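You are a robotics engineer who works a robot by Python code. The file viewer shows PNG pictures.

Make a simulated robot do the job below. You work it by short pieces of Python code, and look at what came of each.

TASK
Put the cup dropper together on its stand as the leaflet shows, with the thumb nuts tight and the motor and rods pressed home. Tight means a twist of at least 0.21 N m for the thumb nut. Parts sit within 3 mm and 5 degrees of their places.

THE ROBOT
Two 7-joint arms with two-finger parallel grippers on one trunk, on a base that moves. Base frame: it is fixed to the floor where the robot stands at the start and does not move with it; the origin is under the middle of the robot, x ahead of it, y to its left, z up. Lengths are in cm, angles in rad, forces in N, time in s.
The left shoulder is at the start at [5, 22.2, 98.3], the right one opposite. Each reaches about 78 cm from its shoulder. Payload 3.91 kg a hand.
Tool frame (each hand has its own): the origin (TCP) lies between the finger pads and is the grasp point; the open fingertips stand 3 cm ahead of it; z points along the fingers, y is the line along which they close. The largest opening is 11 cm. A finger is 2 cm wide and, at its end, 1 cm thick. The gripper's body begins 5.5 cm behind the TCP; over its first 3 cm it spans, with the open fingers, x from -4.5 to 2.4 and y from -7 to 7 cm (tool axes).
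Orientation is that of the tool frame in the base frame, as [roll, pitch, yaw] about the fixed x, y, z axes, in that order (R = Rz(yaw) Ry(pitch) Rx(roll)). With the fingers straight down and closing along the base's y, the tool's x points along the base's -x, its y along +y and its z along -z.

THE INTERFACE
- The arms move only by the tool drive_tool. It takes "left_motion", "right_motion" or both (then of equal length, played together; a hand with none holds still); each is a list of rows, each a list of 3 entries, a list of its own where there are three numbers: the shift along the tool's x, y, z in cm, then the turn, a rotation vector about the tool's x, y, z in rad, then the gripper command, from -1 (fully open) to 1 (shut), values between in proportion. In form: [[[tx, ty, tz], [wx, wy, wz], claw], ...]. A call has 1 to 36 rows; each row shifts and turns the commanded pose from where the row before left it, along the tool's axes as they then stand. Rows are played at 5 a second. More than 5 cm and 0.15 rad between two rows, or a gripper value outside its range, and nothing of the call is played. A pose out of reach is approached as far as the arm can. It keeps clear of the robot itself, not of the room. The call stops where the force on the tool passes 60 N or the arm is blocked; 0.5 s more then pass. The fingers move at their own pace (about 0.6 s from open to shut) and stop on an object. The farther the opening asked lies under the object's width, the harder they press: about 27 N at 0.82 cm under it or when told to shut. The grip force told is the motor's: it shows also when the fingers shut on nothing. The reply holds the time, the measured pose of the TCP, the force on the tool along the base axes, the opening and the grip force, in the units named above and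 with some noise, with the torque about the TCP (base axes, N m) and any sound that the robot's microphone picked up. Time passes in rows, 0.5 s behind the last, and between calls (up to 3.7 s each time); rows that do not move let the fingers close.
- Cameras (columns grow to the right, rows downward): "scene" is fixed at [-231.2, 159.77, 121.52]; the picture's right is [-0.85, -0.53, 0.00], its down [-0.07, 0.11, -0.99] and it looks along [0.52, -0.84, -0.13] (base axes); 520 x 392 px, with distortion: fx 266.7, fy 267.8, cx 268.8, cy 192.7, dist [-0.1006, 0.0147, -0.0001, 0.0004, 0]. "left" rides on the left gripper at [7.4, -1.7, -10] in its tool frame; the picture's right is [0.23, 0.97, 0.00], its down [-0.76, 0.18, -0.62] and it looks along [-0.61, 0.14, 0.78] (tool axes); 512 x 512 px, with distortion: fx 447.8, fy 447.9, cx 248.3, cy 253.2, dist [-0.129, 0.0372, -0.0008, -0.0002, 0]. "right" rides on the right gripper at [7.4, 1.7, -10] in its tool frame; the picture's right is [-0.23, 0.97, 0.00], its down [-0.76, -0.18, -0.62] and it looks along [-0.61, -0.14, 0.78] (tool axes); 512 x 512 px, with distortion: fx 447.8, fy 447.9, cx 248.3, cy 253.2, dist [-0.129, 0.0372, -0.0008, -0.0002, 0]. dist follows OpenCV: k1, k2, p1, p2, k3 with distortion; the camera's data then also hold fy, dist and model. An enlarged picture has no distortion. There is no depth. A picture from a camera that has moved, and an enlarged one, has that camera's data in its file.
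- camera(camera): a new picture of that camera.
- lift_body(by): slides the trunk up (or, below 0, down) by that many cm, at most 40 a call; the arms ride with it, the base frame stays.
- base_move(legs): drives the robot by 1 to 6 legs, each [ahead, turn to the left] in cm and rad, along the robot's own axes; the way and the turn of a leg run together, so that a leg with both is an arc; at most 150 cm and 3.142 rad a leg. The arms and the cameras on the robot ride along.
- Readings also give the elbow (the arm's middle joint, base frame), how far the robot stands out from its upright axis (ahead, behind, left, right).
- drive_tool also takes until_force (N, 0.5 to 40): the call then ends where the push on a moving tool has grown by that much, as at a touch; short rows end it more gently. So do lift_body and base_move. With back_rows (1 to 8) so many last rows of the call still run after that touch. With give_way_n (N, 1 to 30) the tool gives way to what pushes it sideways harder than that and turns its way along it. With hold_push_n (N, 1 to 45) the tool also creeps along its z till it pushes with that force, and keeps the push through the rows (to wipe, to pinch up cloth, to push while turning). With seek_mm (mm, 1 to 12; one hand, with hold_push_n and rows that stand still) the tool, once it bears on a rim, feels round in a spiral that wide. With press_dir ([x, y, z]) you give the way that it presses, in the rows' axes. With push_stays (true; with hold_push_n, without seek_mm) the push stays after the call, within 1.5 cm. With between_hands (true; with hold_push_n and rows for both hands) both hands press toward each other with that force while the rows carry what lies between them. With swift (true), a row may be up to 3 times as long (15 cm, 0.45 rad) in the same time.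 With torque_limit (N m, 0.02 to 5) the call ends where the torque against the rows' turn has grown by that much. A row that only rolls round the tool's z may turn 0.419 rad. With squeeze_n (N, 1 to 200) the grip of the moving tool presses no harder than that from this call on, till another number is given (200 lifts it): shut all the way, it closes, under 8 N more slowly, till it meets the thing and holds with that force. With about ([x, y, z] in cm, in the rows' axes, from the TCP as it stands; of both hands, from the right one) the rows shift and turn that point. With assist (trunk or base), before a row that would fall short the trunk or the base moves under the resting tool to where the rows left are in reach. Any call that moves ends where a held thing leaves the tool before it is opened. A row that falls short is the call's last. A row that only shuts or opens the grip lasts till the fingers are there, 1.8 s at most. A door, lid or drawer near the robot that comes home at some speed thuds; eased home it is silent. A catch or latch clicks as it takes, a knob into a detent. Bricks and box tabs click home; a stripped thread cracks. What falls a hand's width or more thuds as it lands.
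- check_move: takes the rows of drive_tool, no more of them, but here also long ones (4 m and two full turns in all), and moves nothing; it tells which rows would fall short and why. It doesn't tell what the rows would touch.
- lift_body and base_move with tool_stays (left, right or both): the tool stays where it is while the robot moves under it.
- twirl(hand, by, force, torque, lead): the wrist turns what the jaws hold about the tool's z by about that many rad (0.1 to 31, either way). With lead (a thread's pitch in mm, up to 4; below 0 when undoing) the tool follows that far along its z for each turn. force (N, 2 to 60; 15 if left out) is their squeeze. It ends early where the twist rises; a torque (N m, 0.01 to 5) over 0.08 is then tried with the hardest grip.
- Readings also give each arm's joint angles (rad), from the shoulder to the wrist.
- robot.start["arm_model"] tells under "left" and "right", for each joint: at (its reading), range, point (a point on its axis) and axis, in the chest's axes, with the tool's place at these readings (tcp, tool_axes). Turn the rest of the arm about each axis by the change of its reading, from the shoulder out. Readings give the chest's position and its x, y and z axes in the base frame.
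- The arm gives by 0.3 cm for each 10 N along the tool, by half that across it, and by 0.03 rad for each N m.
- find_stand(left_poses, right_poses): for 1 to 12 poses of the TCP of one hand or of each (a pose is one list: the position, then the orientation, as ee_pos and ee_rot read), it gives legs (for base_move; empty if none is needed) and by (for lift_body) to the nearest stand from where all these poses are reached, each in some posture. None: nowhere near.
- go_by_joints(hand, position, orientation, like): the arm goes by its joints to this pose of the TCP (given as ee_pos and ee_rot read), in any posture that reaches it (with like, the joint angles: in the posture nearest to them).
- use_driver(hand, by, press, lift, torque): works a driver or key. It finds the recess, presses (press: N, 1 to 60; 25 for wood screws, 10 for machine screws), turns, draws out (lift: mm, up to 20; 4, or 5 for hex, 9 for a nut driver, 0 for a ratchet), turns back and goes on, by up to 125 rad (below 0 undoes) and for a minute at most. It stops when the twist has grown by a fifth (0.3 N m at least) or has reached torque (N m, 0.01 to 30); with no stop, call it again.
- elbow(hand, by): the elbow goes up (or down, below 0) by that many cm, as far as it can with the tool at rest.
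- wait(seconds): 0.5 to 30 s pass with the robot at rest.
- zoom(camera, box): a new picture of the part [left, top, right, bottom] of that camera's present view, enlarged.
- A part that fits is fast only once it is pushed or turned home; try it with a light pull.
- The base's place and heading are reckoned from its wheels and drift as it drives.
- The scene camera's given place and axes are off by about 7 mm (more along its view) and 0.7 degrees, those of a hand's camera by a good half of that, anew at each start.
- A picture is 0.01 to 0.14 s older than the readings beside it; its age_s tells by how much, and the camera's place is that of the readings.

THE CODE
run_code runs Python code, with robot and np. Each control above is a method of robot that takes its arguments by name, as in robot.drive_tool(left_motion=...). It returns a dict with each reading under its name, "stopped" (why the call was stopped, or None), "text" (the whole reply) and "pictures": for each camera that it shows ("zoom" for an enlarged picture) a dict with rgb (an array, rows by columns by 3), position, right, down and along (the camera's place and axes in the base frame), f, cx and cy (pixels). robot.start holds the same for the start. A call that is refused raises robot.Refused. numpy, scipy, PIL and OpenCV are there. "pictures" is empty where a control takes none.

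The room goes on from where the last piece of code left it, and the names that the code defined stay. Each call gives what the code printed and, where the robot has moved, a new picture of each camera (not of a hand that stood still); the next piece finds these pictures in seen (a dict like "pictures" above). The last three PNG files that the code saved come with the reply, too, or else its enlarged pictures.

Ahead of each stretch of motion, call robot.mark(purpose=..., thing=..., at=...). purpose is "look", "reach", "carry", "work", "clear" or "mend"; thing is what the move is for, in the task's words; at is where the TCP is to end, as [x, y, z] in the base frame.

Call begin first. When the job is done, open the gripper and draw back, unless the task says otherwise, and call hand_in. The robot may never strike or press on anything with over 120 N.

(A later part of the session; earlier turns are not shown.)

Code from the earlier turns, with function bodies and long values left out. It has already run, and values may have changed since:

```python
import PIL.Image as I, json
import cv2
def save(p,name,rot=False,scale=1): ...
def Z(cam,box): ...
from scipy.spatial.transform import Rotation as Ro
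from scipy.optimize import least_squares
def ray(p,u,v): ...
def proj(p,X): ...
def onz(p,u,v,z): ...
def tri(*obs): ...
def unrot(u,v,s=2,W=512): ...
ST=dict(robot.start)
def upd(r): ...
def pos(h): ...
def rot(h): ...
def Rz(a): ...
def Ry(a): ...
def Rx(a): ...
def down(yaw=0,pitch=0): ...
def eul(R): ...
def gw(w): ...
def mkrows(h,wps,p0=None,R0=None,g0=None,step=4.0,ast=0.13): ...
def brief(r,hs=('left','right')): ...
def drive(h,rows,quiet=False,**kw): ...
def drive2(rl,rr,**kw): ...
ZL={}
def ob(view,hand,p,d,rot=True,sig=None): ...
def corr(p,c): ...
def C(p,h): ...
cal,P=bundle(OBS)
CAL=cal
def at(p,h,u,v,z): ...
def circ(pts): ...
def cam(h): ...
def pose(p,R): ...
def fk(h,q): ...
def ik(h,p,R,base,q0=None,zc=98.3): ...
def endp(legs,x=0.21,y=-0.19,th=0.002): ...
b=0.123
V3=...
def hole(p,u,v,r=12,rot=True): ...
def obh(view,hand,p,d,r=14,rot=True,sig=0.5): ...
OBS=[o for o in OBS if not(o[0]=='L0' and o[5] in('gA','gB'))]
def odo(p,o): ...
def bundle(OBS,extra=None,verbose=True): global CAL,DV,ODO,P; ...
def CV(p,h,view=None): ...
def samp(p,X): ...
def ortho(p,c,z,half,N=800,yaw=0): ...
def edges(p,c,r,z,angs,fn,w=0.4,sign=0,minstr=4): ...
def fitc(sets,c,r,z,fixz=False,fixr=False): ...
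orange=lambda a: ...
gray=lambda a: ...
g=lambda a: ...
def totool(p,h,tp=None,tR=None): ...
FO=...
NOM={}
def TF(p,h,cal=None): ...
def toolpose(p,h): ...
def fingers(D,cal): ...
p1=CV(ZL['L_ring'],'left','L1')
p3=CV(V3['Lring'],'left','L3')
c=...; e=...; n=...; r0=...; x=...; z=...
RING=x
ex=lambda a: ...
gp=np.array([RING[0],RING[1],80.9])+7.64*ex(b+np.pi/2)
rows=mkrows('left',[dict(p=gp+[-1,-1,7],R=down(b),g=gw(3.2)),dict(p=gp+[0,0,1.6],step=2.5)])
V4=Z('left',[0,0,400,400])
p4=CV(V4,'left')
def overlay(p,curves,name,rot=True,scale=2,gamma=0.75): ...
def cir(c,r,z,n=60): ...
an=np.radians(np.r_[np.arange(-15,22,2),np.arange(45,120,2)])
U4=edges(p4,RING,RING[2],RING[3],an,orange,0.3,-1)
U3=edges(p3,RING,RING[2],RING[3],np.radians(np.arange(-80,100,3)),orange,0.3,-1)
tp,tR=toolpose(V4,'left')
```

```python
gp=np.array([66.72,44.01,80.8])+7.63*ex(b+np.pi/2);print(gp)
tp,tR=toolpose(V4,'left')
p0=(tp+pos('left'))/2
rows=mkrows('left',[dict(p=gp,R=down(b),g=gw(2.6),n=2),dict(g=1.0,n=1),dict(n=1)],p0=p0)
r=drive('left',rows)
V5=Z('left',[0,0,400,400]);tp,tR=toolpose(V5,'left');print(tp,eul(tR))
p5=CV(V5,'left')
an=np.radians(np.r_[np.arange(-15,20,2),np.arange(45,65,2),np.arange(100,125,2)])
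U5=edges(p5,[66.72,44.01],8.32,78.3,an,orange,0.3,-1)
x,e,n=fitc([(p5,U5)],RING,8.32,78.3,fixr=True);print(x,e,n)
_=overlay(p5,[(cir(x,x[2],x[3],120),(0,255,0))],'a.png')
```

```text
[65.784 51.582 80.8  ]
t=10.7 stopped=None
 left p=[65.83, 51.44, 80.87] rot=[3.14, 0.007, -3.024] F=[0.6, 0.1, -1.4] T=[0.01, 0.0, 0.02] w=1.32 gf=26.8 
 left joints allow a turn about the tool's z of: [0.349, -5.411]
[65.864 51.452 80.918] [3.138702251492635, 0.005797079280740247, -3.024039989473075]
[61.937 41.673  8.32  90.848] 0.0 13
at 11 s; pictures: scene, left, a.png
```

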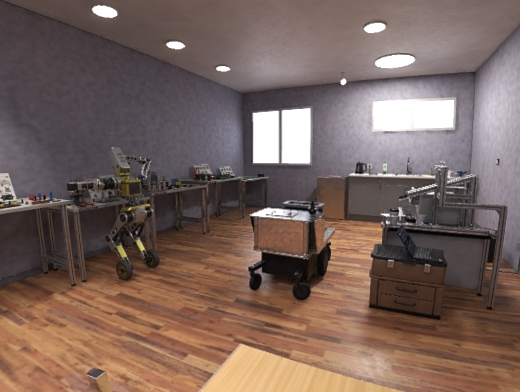

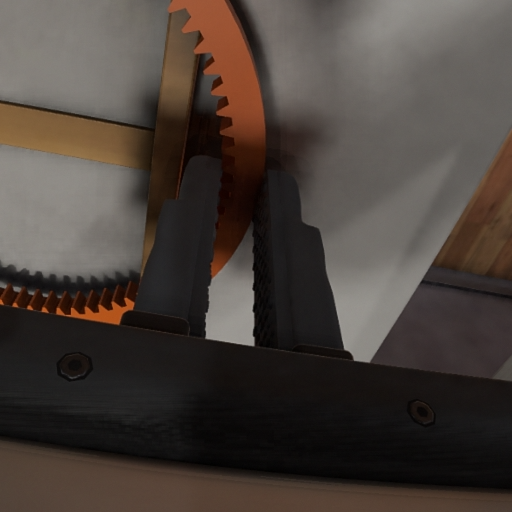

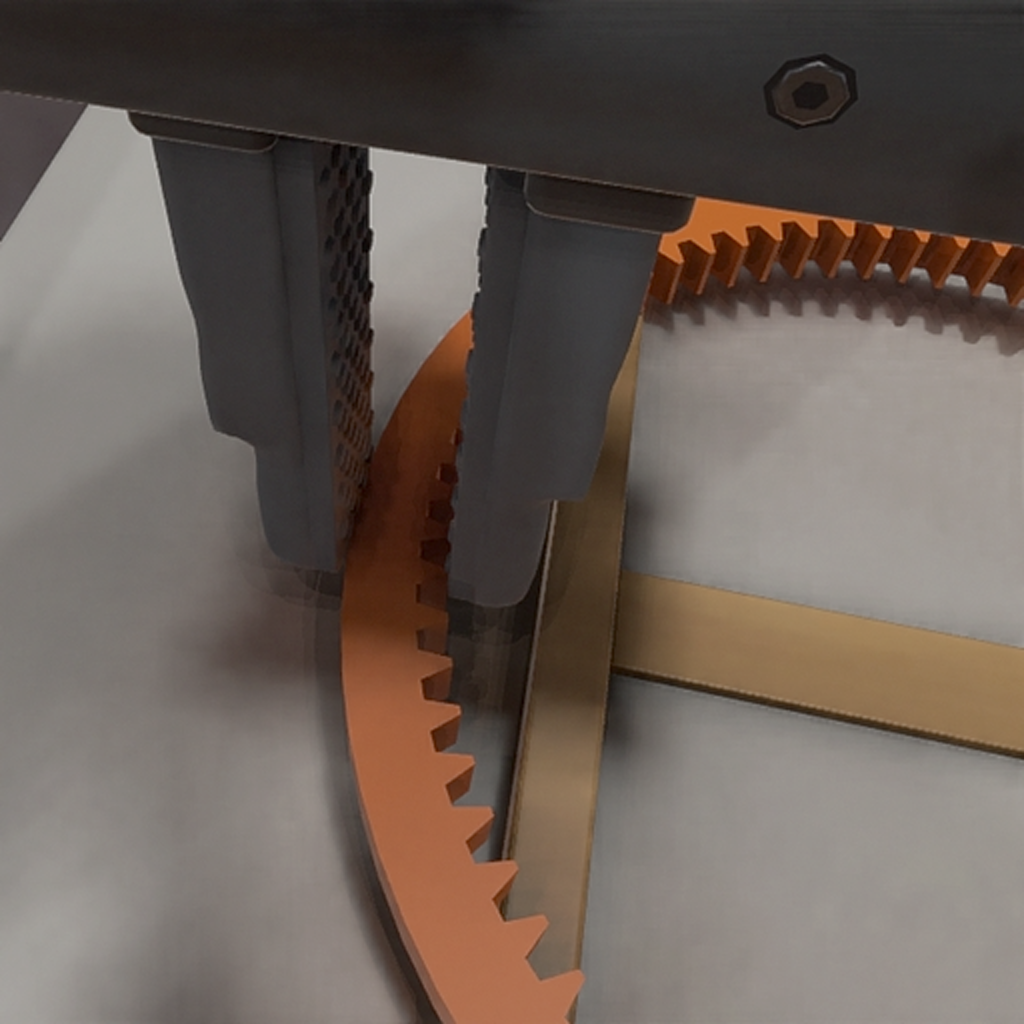

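```python
from scipy.interpolate import CubicSpline, PchipInterpolator
def spline(h,pts,R1=None,g=None,step=3.5,p0=None,R0=None,rs=(0,1),gs=0.0,ease=True,rv=None,ast=0.13):
    """smooth path through pts; the turn runs over the fraction rs of the path; grip changes at fraction gs"""
    p0=pos(h) if p0 is None else np.array(p0,float);R0=rot(h) if R0 is None else R0;R1=R0 if R1 is None else R1
    Q=np.array([p0]+[np.array(p,float) for p in pts]);s=np.r_[0,np.cumsum(np.linalg.norm(np.diff(Q,axis=0),axis=1)+1e-6)]
    f=PchipInterpolator(s,Q);ss=np.linspace(0,s[-1],400);XX=f(ss);L=np.r_[0,np.cumsum(np.linalg.norm(np.diff(XX,axis=0),axis=1))]
    rv=Ro.from_matrix(R0.T@R1).as_rotvec() if rv is None else np.array(rv,float)
    n=int(np.ceil(max(L[-1]/step,np.linalg.norm(rv)/ast/(rs[1]-rs[0]),1)))
    t=np.linspace(0,1,n+1)[1:]
    if ease and n>2: t=np.r_[t[:-1],1-0.35/n,1]
    wps=[]
    for a in t:
        k=np.clip((a-rs[0])/(rs[1]-rs[0]),0,1)
        w=dict(p=f(np.interp(a*L[-1],L,ss)),R=R0@Ro.from_rotvec(rv*k).as_matrix(),n=1)
        if g is not None and a>=gs: w['g']=g
        wps.append(w)
    return mkrows(h,wps,p0=p0,R0=R0)
sc,rp_,_=circ([P[n] for n in('pinFL','pinFR','pinBL','pinBR')]);print(sc,rp_)
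yr=b+0.2
tgt=np.r_[sc,99.5]+7.63*ex(yr+np.pi/2)
rows=spline('left',[[66,51,86],[67.2,44,96],[69.5,33,99.7],tgt],down(yr),rs=(0.2,1),step=3)
print(len(rows),robot.check_move(left_motion=rows)['text'])
robot.mark(purpose='carry',thing='ring gear',at=[float(tgt[0]),float(tgt[1]),92.9])
r=drive('left',rows)
V6=Z('left',[0,0,400,400]);save(V6,'a.png',True,2)
V6R=Z('right',[245,90,512,357]);save(V6R,'b.png',True,2)
```

```text
[74.24  15.766] 5.983934102738686
15 every row is in reach
t=14.2 stopped=stopped in row 11 (left hand): the force on the tool passed its limit at 64 N (the readings are from after the stop); the commanded pose is now the measured one
 left p=[68.65, 39.08, 99.66] rot=[3.053, 0.014, -2.881] F=[1.1, 5.9, -0.6] T=[0.24, 0.02, 0.03] w=1.3 gf=26.8 
 left joints allow a turn about the tool's z of: [1.047, -5.236] | stops so far: 1, the hardest at 64 N | stopped in row 11 (left hand): the force on the tool passed its limit at 64 N (the readings are from after the stop); the commanded pose is now the measured one
at 14 s; hardest force stop 64 N; pictures: scene, left, a.png, b.png
```

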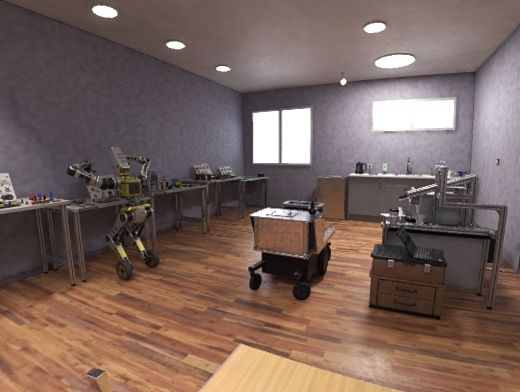

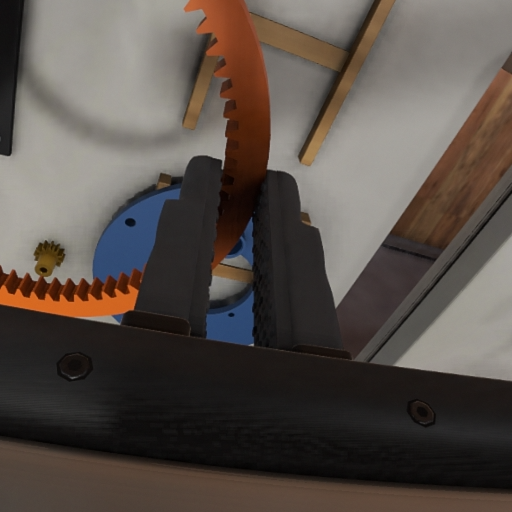

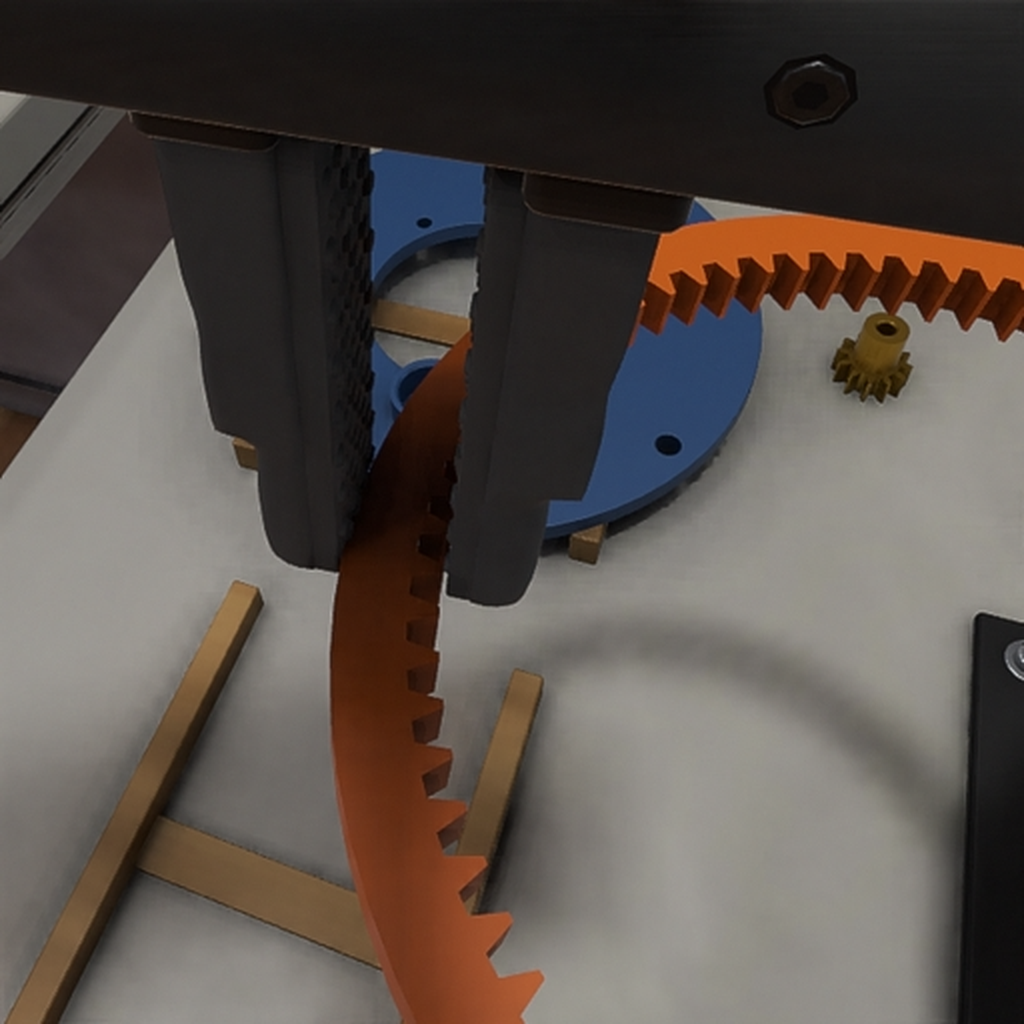

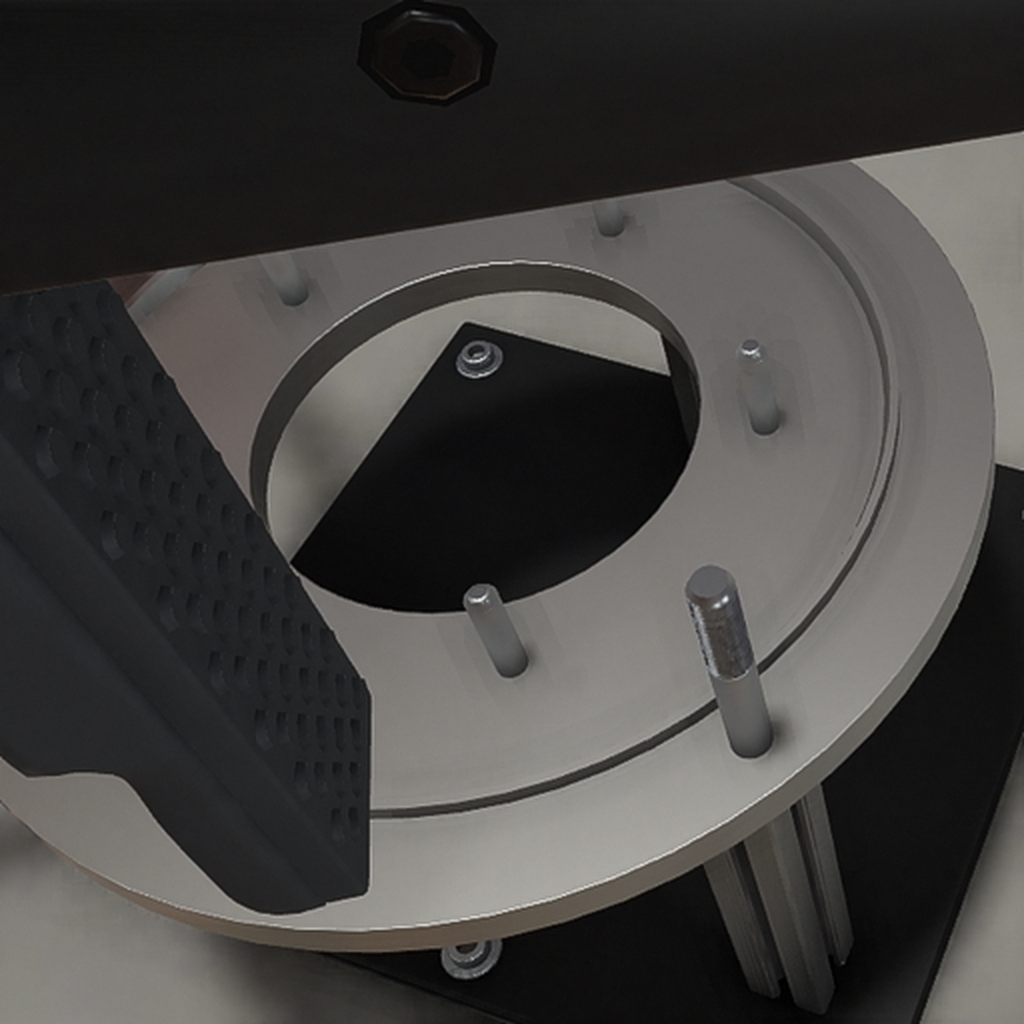

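```python
z=Z('scene',[80,165,125,205]);save(z,'a.png',False,2)
z=Z('scene',[60,150,150,215]);save(z,'b.png',False,2)
print(ST['left_joint angles'],ST['left_elbow'],ST['chest position'],ST['robot x, y, heading'],ST['right_ee_pos'])
```

```text
[2.428, 0.948, -1.852, 2.021, -0.995, 1.826, -1.962] [50.42, 58.73, 112.51] [38.86, 11.73, 98.46] [38.86, 12.02, 0.128] [67.01, 0.06, 105.84]
at 14 s; pictures: a.png, b.png
```

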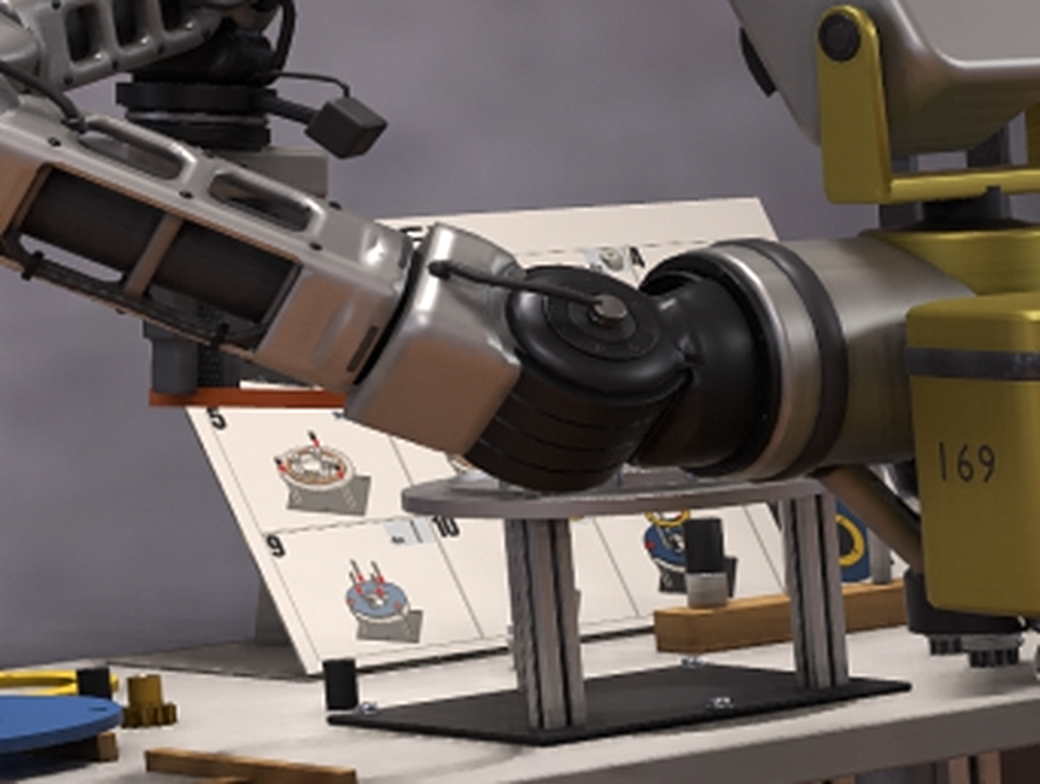

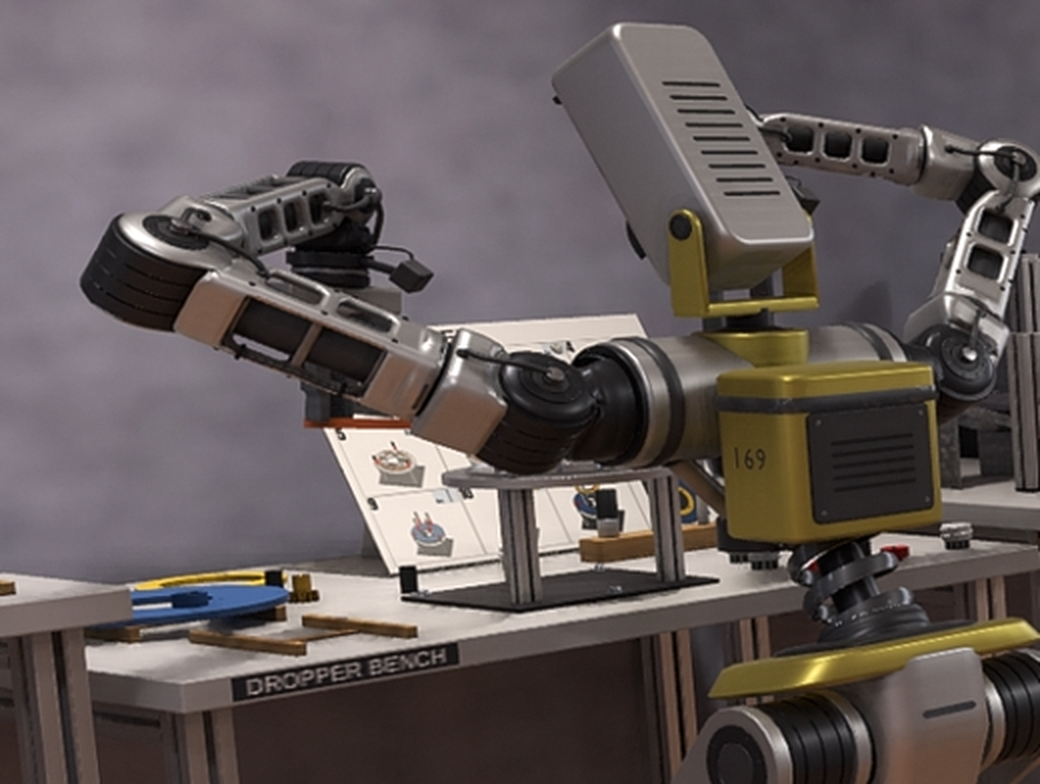

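```python
t5=TF(V5,'left');t6=TF(V6,'left')
a5=[(452,661),(460,710),(474,762),(493,813),(517,868),(548,923),(583,977),(728,232),(762,226),(797,222),(833,221),(871,224),(909,229),(948,238),(988,248)]
a6=[(438,657),(443,706),(451,755),(466,807),(486,863),(511,919),(543,979),(715,264),(750,258),(786,254),(822,253),(860,255),(897,260),(936,268),(975,279)]
NT=72
def ringpts(x,ks,rads):
    R=Ro.from_rotvec([x[3],x[4],0]).as_matrix();a=x[5]+np.array(ks)*2*np.pi/NT
    return x[:3]+(R@np.stack([rads*np.cos(a),rads*np.sin(a),0*a])).T
X5=np.array([onz(t5,*unrot(*uv),2.55) for uv in a5]);print(np.degrees(np.arctan2(X5[:,1]+7.63,X5[:,0])).round(1),np.hypot(X5[:,0],X5[:,1]+7.63).round(2))
def fitring(t,uvs,ks,rads,x0):
    U=np.array([unrot(*uv) for uv in uvs])
    s=least_squares(lambda x:(proj(t,ringpts(x,ks,rads))-U).ravel(),x0);return s.x,np.sqrt((s.fun**2).mean())
ang=np.degrees(np.arctan2(X5[:,1]+7.63,X5[:,0]))
k0=np.round((ang[7]-ang[0])/5-0.5)+0.5
ks=np.r_[-np.arange(7),k0+np.arange(8)];rads=np.r_[[6.97]*7,[7.37]*8]
x5,e=fitring(t5,a5,ks,rads,[0,-7.6,2.5,0,0,np.radians(ang[0])]);print(x5,e)
x6,e=fitring(t6,a6,ks,rads,x5);print(x6,e)
tp,tR=toolpose(V6,'left')
Wd=tp+(tR@ringpts(x6,np.arange(72),np.full(72,8.32)).T).T
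print(Wd[np.argmin(Wd[:,1])],Wd[np.argmin(Wd[:,2])])
sL=np.r_[sc,0]+9.68*ex(b+2*np.pi/3);print(sL,np.min(np.linalg.norm(Wd[:,:2]-sL[:2],axis=1)))
```

```text
[  72.7   67.6   62.4   57.5   52.4   47.3   42.4  151.3  156.2  161.   165.9  170.8  175.7 -179.3 -174.2] [6.93 6.94 6.94 6.93 6.94 6.94 6.94 7.27 7.27 7.28 7.27 7.21 7.16 7.06 7.  ]
[ 0.066 -7.706  2.801 -0.055 -0.012  1.278] 0.694608998482256
[ 0.26  -7.504  2.969 -0.039  0.043  1.309] 1.0881623738037751
[70.429 23.706 95.157] [74.582 24.84  95.033]
[68.408 23.492  0.   ] 0.49964619192531184
at 14 s; pictures: none, as the robot has not moved
```

```python
tgt=np.r_[sc,101.0]+7.55*ex(yr+np.pi/2)
p=pos('left')
rows=mkrows('left',[dict(p=p+[-0.1,0.7,1.0],n=1),dict(p=p+[0,0.5,3.0],R=down(yr),n=2)])
rows+=spline('left',[[70,33,102.7],tgt],p0=p+[0,0.5,3.0],R0=down(yr),step=2.5)
robot.mark(purpose='mend',thing='ring gear',at=tgt.tolist())
r=drive('left',rows)
V7=Z('left',[0,0,400,400]);save(V7,'a.png',True,2)
V7R=Z('right',[245,90,512,357]);save(V7R,'b.png',True,2)
```

```text
t=16.8 stopped=None
 left p=[71.77, 23.11, 100.92] rot=[-3.131, 0.001, -2.823] F=[0.5, -0.1, -0.5] T=[0.05, 0.05, -0.02] w=1.3 gf=27.0 
 left joints allow a turn about the tool's z of: [1.571, -5.236] | stops so far: 1, the hardest at 64 N
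at 17 s; pictures: scene, left, a.png, b.png
```

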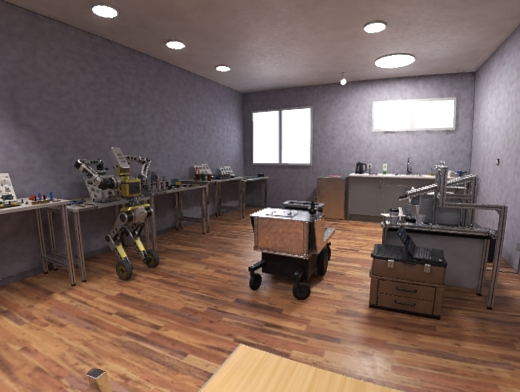

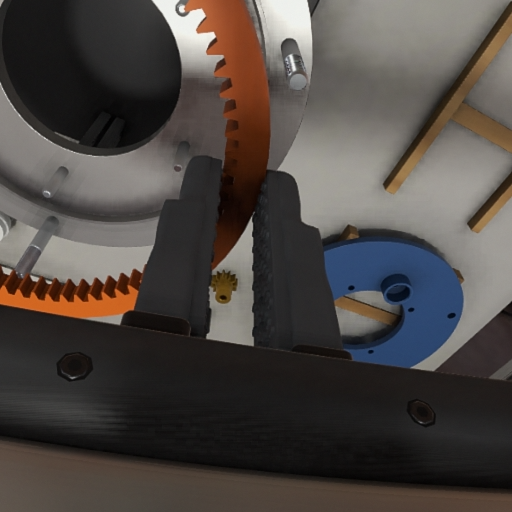

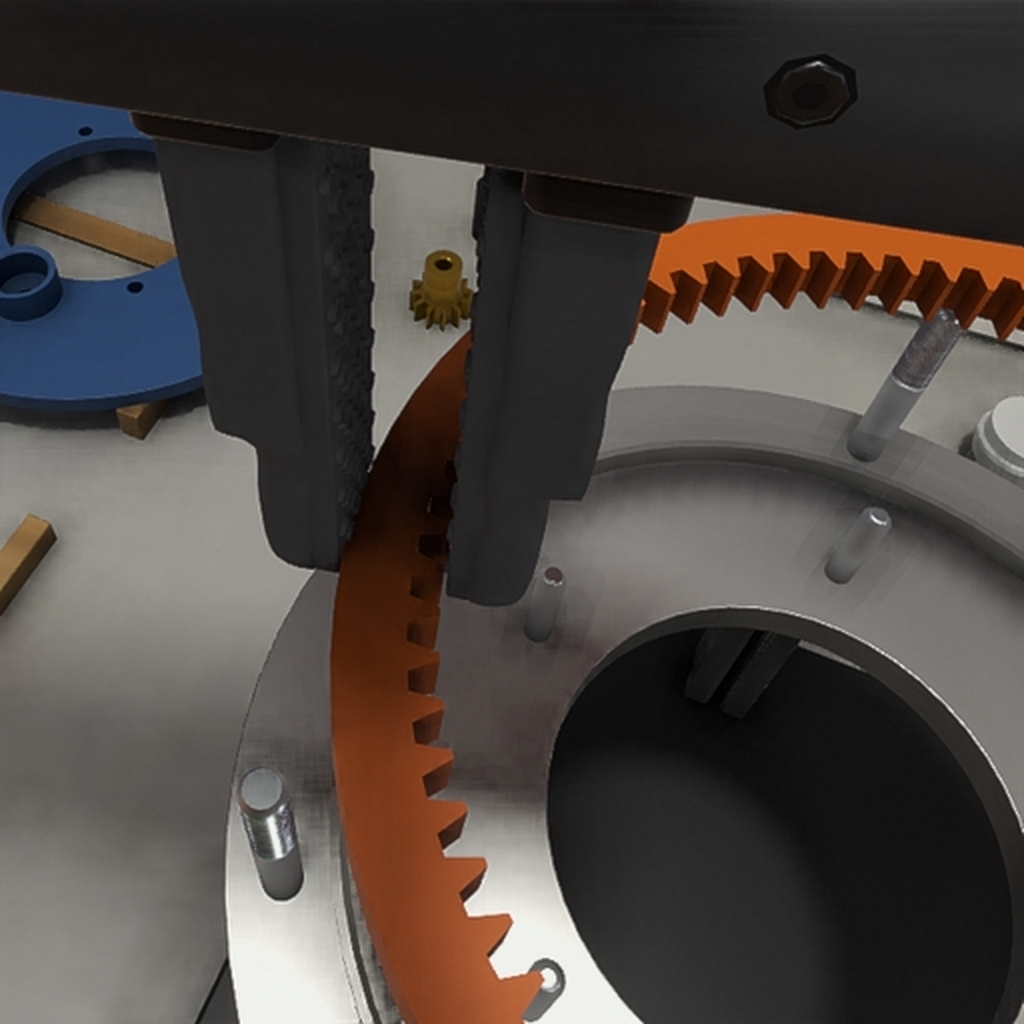

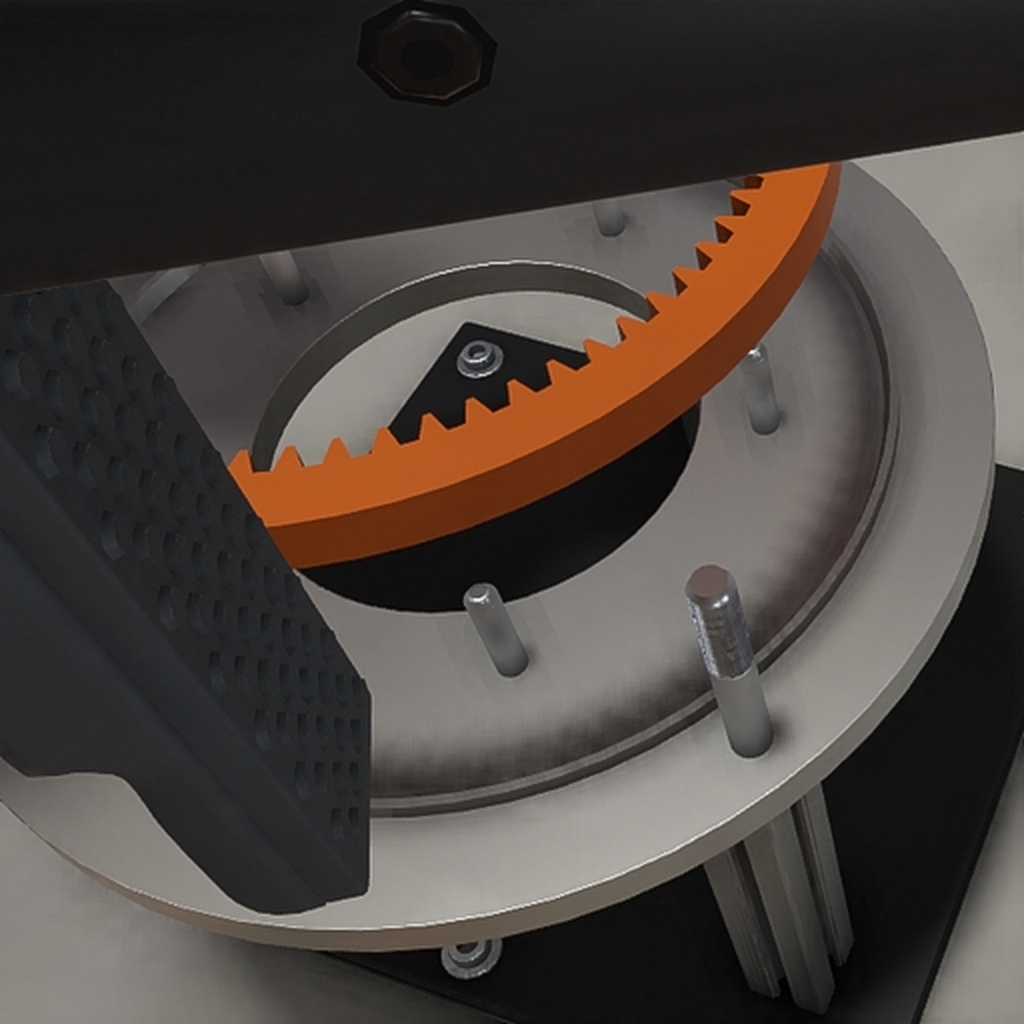

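```python
ob('L7','left',V7,dict(studL=(263,790),pinBL=(554,574),pinB=(877,514),pinFL=(547,975),studB=(947,315),pinion=(443,262)))
obh('L7','left',V7,dict(bsFR=(135,287),bsBR=(85,131)),r=8,sig=0.7)
obh('L6','left',V6,dict(bR=(668,445),bsBR=(424,222)),r=10,sig=0.7)
ob('L6','left',V6,dict(pinion=(886,327)))
ob('L1','left',ZL['L_yel'],dict(pinion=(304,732)))
obh('L1','left',ZL['L_blue'],dict(bsBR=(589,367)),r=9)
ob('R7','right',V7R,dict(studR=(709,582),pinFR=(481,593),screwBL=(478,352)))
bundle(OBS,fingers)
for k in ('pinS','pinFL','pinFR','pinBL','pinBR','pinB','studL','studR','studB','pinion','bR','bL'): print(k,P[k],end='; ')
def standfit():
    nm=['pinB','pinBL','pinFL','pinFR','pinBR','studB','studL','studR'];an=np.radians([0,72,144,216,288,0,120,240]);st=np.array([0]*5+[1]*3)
    X=np.array([P[n][:2] for n in nm])
    f=lambda x:(np.stack([x[0]+x[3+st]*np.cos(an+x[2]),x[1]+x[3+st]*np.sin(an+x[2])],1)-X).ravel()
    s=least_squares(f,[74,15.7,.12,6,9.7]);return s.x,np.abs(s.fun).max()
print('\n',standfit())
pl=CV(V7,'left','L7');pr=CV(V7R,'right','R7')
aR=[(243,452),(291,448),(337,439),(384,428),(428,414),(471,398),(513,381),(552,362),(589,340),(622,317),(652,293),(678,268),(700,243),(719,218),(733,194)]
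tp,tR=toolpose(V7,'left')
def fit2(k1):
    def f(x):
        R=Ro.from_rotvec([x[3],x[4],0]).as_matrix()
        def pt(ks,r):
            a=x[5]+np.array(ks)*2*np.pi/72;return x[:3]+(R@np.stack([r*np.cos(a),r*np.sin(a),0*a])).T
        return np.r_[(proj(pl,pt(np.arange(7),x[6]))-[unrot(*u) for u in a6[:7]]).ravel(),(proj(pl,pt(-15.5-np.arange(8),x[7]))-[unrot(*u) for u in a6[7:]]).ravel(),(proj(pr,pt(k1+np.arange(15),x[6]))-[unrot(*u) for u in aR]).ravel()]
    s=least_squares(f,[74.2,15.7,98,0,0,yr+np.radians(107),6.95,7.37]);return s.x,np.sqrt((s.fun**2).mean())
for k1 in range(16,24): print(k1,*fit2(k1))
```

```text
rms 14.73 worst [('L1', 'bsBR', [196.6, 15.8]), ('L1', 'studB', [2.1, -5.7]), ('L6', 'bsBR', [-4.7, -3.7]), ('L7', 'bsBR', [-2.4, -4.0])]
calL [0.4381, -0.0188, -0.0186, 0.0029, -0.0083, 0.0012] [0.0387, 0.0358, 0.0966, 0.0019, 0.0021, 0.0012]
calR [-0.1346, 0.2063, -0.0577, -0.0031, -0.0035, 0.0036] [0.0366, 0.0359, 0.0963, 0.0018, 0.0019, 0.0013]
odo [-0.1963, -0.3902, -0.0031, -0.0075] [0.0845, 0.0764, 0.0195, 0.0016]
dv rms [0.0231, 0.0184, 0.0154, 0.0008, 0.0005, 0.0003]
pinS [68.276 14.966 90.69 ]; pinFL [69.023 18.616 91.984]; pinFR [69.866 11.608 91.993]; pinBL [75.392 21.545 91.98 ]; pinBR [76.725 10.23  91.984]; pinB [80.132 16.421 91.982]; studL [68.424 23.403 94.818]; studR [70.427  6.789 94.819]; studB [83.398 16.909 94.823]; pinion [92.991 33.016 79.097]; bR [85.052 38.635 78.554]; bL [83.062 55.211 78.56 ]; 
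 (array([74.173, 15.69 ,  0.122,  5.974,  9.527]), np.float64(0.2312731228665541))
16 [74.661 15.937 97.818 -0.029 -0.039  2.206  7.29   6.546] 3.0311852170456985
17 [74.219 15.815 97.903 -0.016  0.019  2.168  7.137  7.186] 1.4581591724524525
18 [73.778 15.712 98.041  0.     0.074  2.132  7.001  7.83 ] 1.823103021925109
19 [73.342 15.621 98.222  0.019  0.127  2.098  6.884  8.492] 3.7030530920069604
20 [72.917 15.537 98.435  0.039  0.177  2.066  6.785  9.191] 5.858119464780176
21 [72.506 15.458 98.665  0.057  0.225  2.034  6.699  9.947] 8.140963823909688
22 [72.113 15.383 98.902  0.075  0.269  2.003  6.625 10.775] 10.527053925621926
23 [71.742 15.314 99.134  0.09   0.31   1.972  6.557 11.688] 13.00863447907828
at 17 s; pictures: none, as the robot has not moved
```

```python
OBS=[(o[:5]+('bsBL',)+o[6:]) if (o[0] in('L6','L7') and o[5]=='bsBR') else o for o in OBS if not(o[0]=='L7' and o[5]=='studB')]
obh('L1','left',ZL['L_blue'],dict(bsBL=(381,343)),r=7,sig=1.0)
bundle(OBS,fingers)
for k in ('pinS','pinFL','pinFR','pinBL','pinBR','pinB','studL','studR','pinion','bR','bL'): print(k,P[k],end='; ')
def standfit():
    nm=['pinB','pinBL','pinFL','pinFR','pinBR','studL','studR'];an=np.radians([0,72,144,216,288,120,240]);st=np.array([0]*5+[1]*2)
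    X=np.array([P[n][:2] for n in nm])
    f=lambda x:(np.stack([x[0]+x[3+st]*np.cos(an+x[2]),x[1]+x[3+st]*np.sin(an+x[2])],1)-X).ravel()
    s=least_squares(f,[74,15.7,.12,6,9.7]);return s.x,np.abs(s.fun).max()
print('\n',standfit())
pl=CV(V7,'left','L7');pr=CV(V7R,'right','R7')
def fit2(k1,k2):
    def f(x):
        R=Ro.from_rotvec([x[3],x[4],0]).as_matrix()
        def pt(ks,r):
            a=x[5]+np.array(ks)*2*np.pi/72;return x[:3]+(R@np.stack([r*np.cos(a),r*np.sin(a),0*a])).T
        return np.r_[(proj(pl,pt(np.arange(7),x[6]))-[unrot(*u) for u in a6[:7]]).ravel(),(proj(pl,pt(-k2-np.arange(8),x[6]+0.42))-[unrot(*u) for u in a6[7:]]).ravel(),(proj(pr,pt(k1+np.arange(15),x[6]))-[unrot(*u) for u in aR]).ravel()]
    s=least_squares(f,[74.2,15.7,98,0,0,yr+np.radians(107),6.95]);return s.x,np.sqrt((s.fun**2).mean())
rs=sorted([(fit2(k1,k2)[::-1]+(k1,k2)) for k1 in range(15,22) for k2 in (14.5,15.5,16.5)],key=lambda t:t[0])
for t in rs[:3]: print(t)
```

```text
rms 0.44 worst [('L1', 'studL', [-2.4, -0.6]), ('R1', 'motor', [0.4, 1.6]), ('R1', 'screwF', [1.2, -0.7]), ('R1', 'screwBL', [-1.1, -0.0])]
calL [0.4221, -0.051, -0.0029, 0.0011, -0.0073, 0.0008] [0.0378, 0.035, 0.0955, 0.0018, 0.002, 0.0012]
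calR [-0.1349, 0.1884, -0.0455, -0.0042, -0.0034, 0.0033] [0.0364, 0.0359, 0.0952, 0.0018, 0.0019, 0.0013]
odo [-0.1925, -0.3872, -0.0049, -0.0081] [0.0839, 0.0753, 0.0197, 0.0016]
dv rms [0.0216, 0.0156, 0.0109, 0.0006, 0.0008, 0.0005]
pinS [68.295 14.975 90.705]; pinFL [69.042 18.63  91.995]; pinFR [69.888 11.616 92.005]; pinBL [75.405 21.557 91.992]; pinBR [76.751 10.243 91.997]; pinB [80.134 16.446 91.994]; studL [68.439 23.407 94.816]; studR [70.453  6.802 94.818]; pinion [93.256 33.1   78.912]; bR [85.166 38.676 78.478]; bL [83.16  55.277 78.482]; 
 (array([74.243, 15.695,  0.121,  5.971,  9.659]), np.float64(0.03650478445876182))
(np.float64(0.8700130771830683), array([73.774, 15.528, 98.28 , -0.016,  0.039,  2.109,  7.052]), 18, 14.5)
(np.float64(1.7437972438399538), array([74.265, 15.749, 97.739, -0.049,  0.03 ,  2.156,  7.148]), 17, 15.5)
(np.float64(2.1239998904822985), array([73.761, 15.794, 98.196,  0.031,  0.065,  2.146,  6.994]), 18, 15.5)
at 17 s; pictures: none, as the robot has not moved
```

```python
def rpts(x,a,r,dz=0):
    R=Ro.from_rotvec([x[3],x[4],0]).as_matrix();a=np.asarray(a,float);r=np.broadcast_to(r,a.shape)
    return x[:3]+np.stack([r*np.cos(a),r*np.sin(a),0*a+dz],-1)@R.T
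from scipy.ndimage import gaussian_filter1d
def edges3(p,x,r,angs,fn,w=0.3,sign=-1,dz=0,minstr=4):
    rs=np.linspace(r-w,r+w,81);A,Rr=np.meshgrid(angs,rs,indexing='ij');X=rpts(x,A,Rr,dz);g=fn(samp(p,X));out=[]
    for i in range(len(angs)):
        if np.isnan(g[i]).any(): continue
        d=gaussian_filter1d(g[i],2,order=1); d=np.abs(d) if sign==0 else sign*d;k=np.argmax(d)
        if 2<k<78 and d[k]*10>minstr: out.append(proj(p,X[i,k])[0])
    return np.array(out).reshape(-1,2)
def planeres(x,p,U,r,dz=0):
    if len(U)==0: return np.zeros(0)
    R=Ro.from_rotvec([x[3],x[4],0]).as_matrix();o=R.T@(p['position']-x[:3]);d=rays(p,U)@R
    X=o+d*((dz-o[2])/d[:,2])[:,None];return np.hypot(X[:,0],X[:,1])-r
def rays(p,U):
    U=np.asarray(U,float)
    if p.get('dist') is not None:
        K=np.array([[p['f'],0,p['cx']],[0,p['fy'],p['cy']],[0,0,1.]]);xy=cv2.undistortPointsIter(U[:,None],K,np.array(p['dist'],float),None,None,(3,50,1e-9))[:,0]
    else: xy=(U-[p['cx'],p['cy']])/p['f']
    return xy[:,:1]*p['right']+xy[:,1:]*p['down']+p['along']
x=rs[0][1]
red=lambda a:a[...,0]
Ul=np.vstack([edges3(pl,x,8.32,np.radians(np.arange(116,152,1.5)),orange),edges3(pl,x,8.32,np.radians(np.arange(32,50,1.5)),orange),edges3(pl,x,8.32,np.radians(np.arange(75,95,1.5)),orange)])
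Ur=edges3(pr,x,8.32,np.radians(np.arange(215,285,2)),red,w=.25)
def fit3(k1,k2):
    def f(x):
        pt=lambda ks,r:rpts(x,x[5]+np.array(ks)*2*np.pi/72,r)
        return np.r_[(proj(pl,pt(np.arange(7),x[6]))-[unrot(*u) for u in a6[:7]]).ravel(),(proj(pl,pt(-k2-np.arange(8),x[8]))-[unrot(*u) for u in a6[7:]]).ravel(),(proj(pr,pt(k1+np.arange(15),x[6]))-[unrot(*u) for u in aR]).ravel(),planeres(x,pl,Ul,x[7])*35,planeres(x,pr,Ur,x[7])*35,(x[7]-8.32)*30,(x[6]-6.95)*30,(x[8]-7.37)*30]
    s=least_squares(f,[74.2,15.7,98,0,0,yr+np.radians(107),6.95,8.32,7.37],loss='soft_l1');return s.x,np.sqrt((s.fun**2).mean())
rs3=sorted([(fit3(k1,k2)[::-1]+(k1,k2)) for k1 in range(16,20) for k2 in (13.5,14.5,15.5,16.5)],key=lambda t:t[0])
for t in rs3[:3]: print(t)
x=rs3[0][1];an=np.linspace(0,2*np.pi,180)
cv=[(rpts(x,an,8.32),(0,255,0)),(rpts(x,an,8.32,-.8),(0,255,255)),(rpts(x,x[5]+np.arange(72)*2*np.pi/72,x[6]),(255,255,255))]
overlay(pl,cv,'a.png');overlay(pr,cv,'b.png');print(len(Ul),len(Ur))
```

```text
(np.float64(0.9544056637204895), array([73.759, 15.568, 98.329, -0.008,  0.03 ,  2.114,  7.04 ,  8.389,  7.333]), 18, 14.5)
(np.float64(1.3808546781597533), array([73.26 , 15.325, 98.937,  0.031,  0.061,  2.068,  7.005,  8.302,  7.313]), 19, 13.5)
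(np.float64(1.9941299013045808), array([74.249, 15.797, 97.742, -0.05 ,  0.006,  2.161,  7.11 ,  8.509,  7.377]), 17, 15.5)
44 35
at 17 s; pictures: a.png, b.png
```

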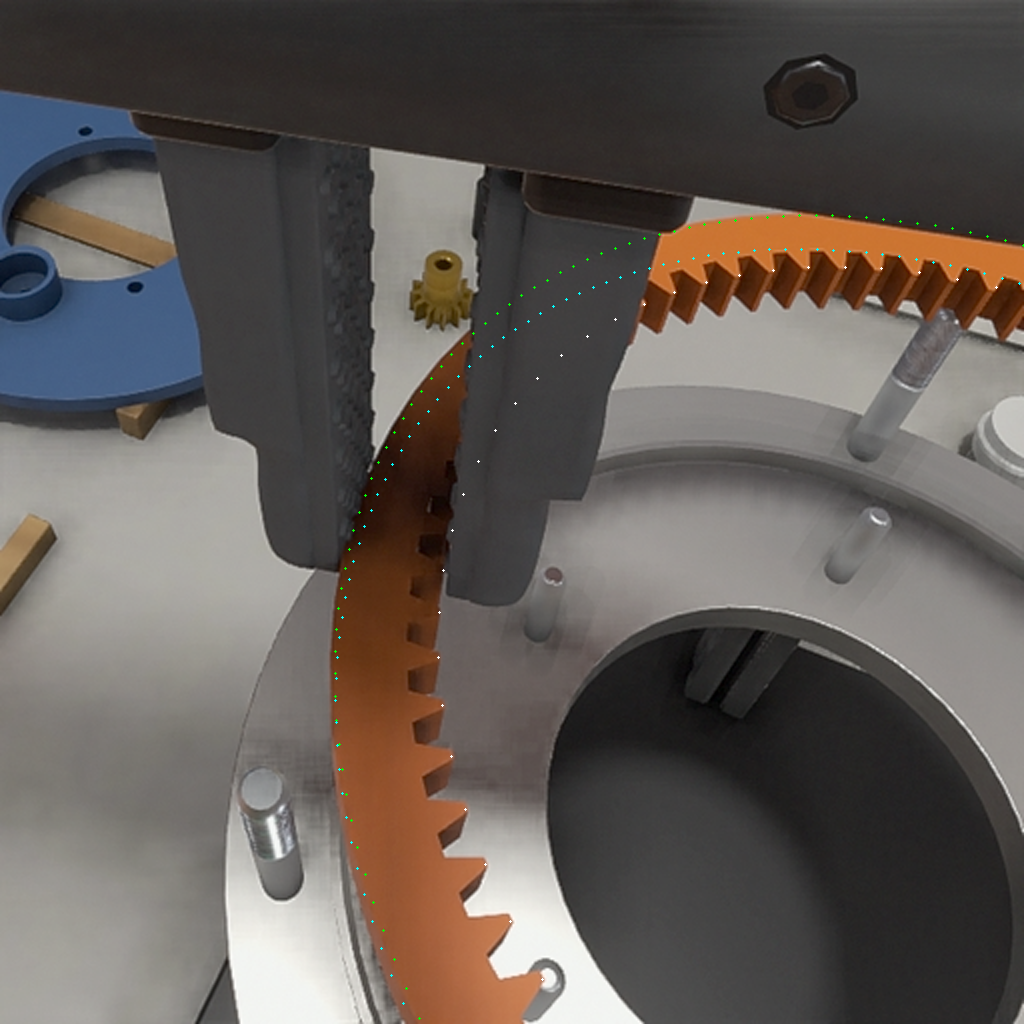

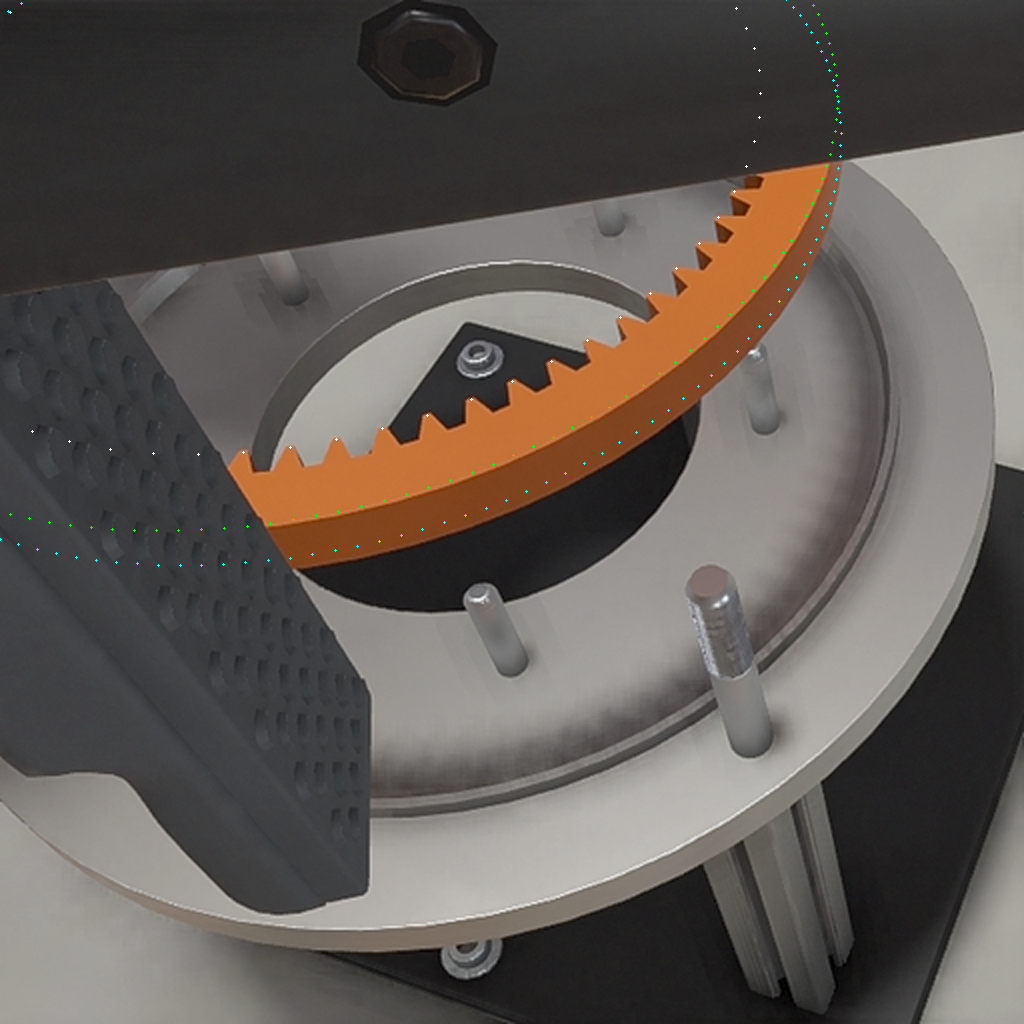

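```python
SF=standfit()[0];SC=SF[:2];b=SF[2]
tp,tR=toolpose(V7,'left');tp=(tp+pos('left'))/2
Rfix=Ro.from_rotvec([x[3],x[4],0]).as_matrix().T
def ringtarget(z): return np.r_[SC,z]+Rfix@(tp-x[:3])
Rt=Rfix@tR
rows=mkrows('left',[dict(p=ringtarget(96.6),R=Rt,n=2),dict(p=ringtarget(92.0),step=1.6),dict(p=ringtarget(91.4),n=1)],p0=tp,R0=tR)
robot.mark(purpose='carry',thing='ring gear',at=ringtarget(90.5).tolist())
r=drive('left',rows,until_force=5)
print(ringtarget(91.4),eul(Rt))
V8=Z('left',[0,0,400,400]);V8R=Z('right',[245,90,512,357])
tp8,tR8=toolpose(V8,'left');print(tp8)
Rr=tR8@tR.T@Ro.from_rotvec([x[3],x[4],0]).as_matrix();nz=Rr[:,2]
x8=np.r_[tp8+tR8@tR.T@(x[:3]-tp),-nz[1],nz[0],x[5:]];print(x8)
cv=[(rpts(x8,an,8.39),(0,255,0)),(rpts(x8,an,8.39,-.9),(0,255,255))]
overlay(CV(V8,'left'),cv,'a.png');_=overlay(CV(V8R,'right','R7'),cv,'b.png')
```

```text
t=20.0 stopped=None
 left p=[72.04, 23.18, 94.28] rot=[-3.129, 0.031, -2.823] F=[-0.3, 0.4, 0.0] T=[0.08, 0.06, 0.03] w=1.3 gf=27.0 
 left joints allow a turn about the tool's z of: [1.571, -5.236] | stops so far: 1, the hardest at 64 N
[72.187 23.158 94.011] [-3.129285600421453, 0.03141890530397884, -2.8198747081578293]
[72.244 23.092 94.195]
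[74.294 15.627 91.583  0.001 -0.002  2.114  7.04   8.389  7.333]
at 20 s; pictures: scene, left, a.png, b.png
```

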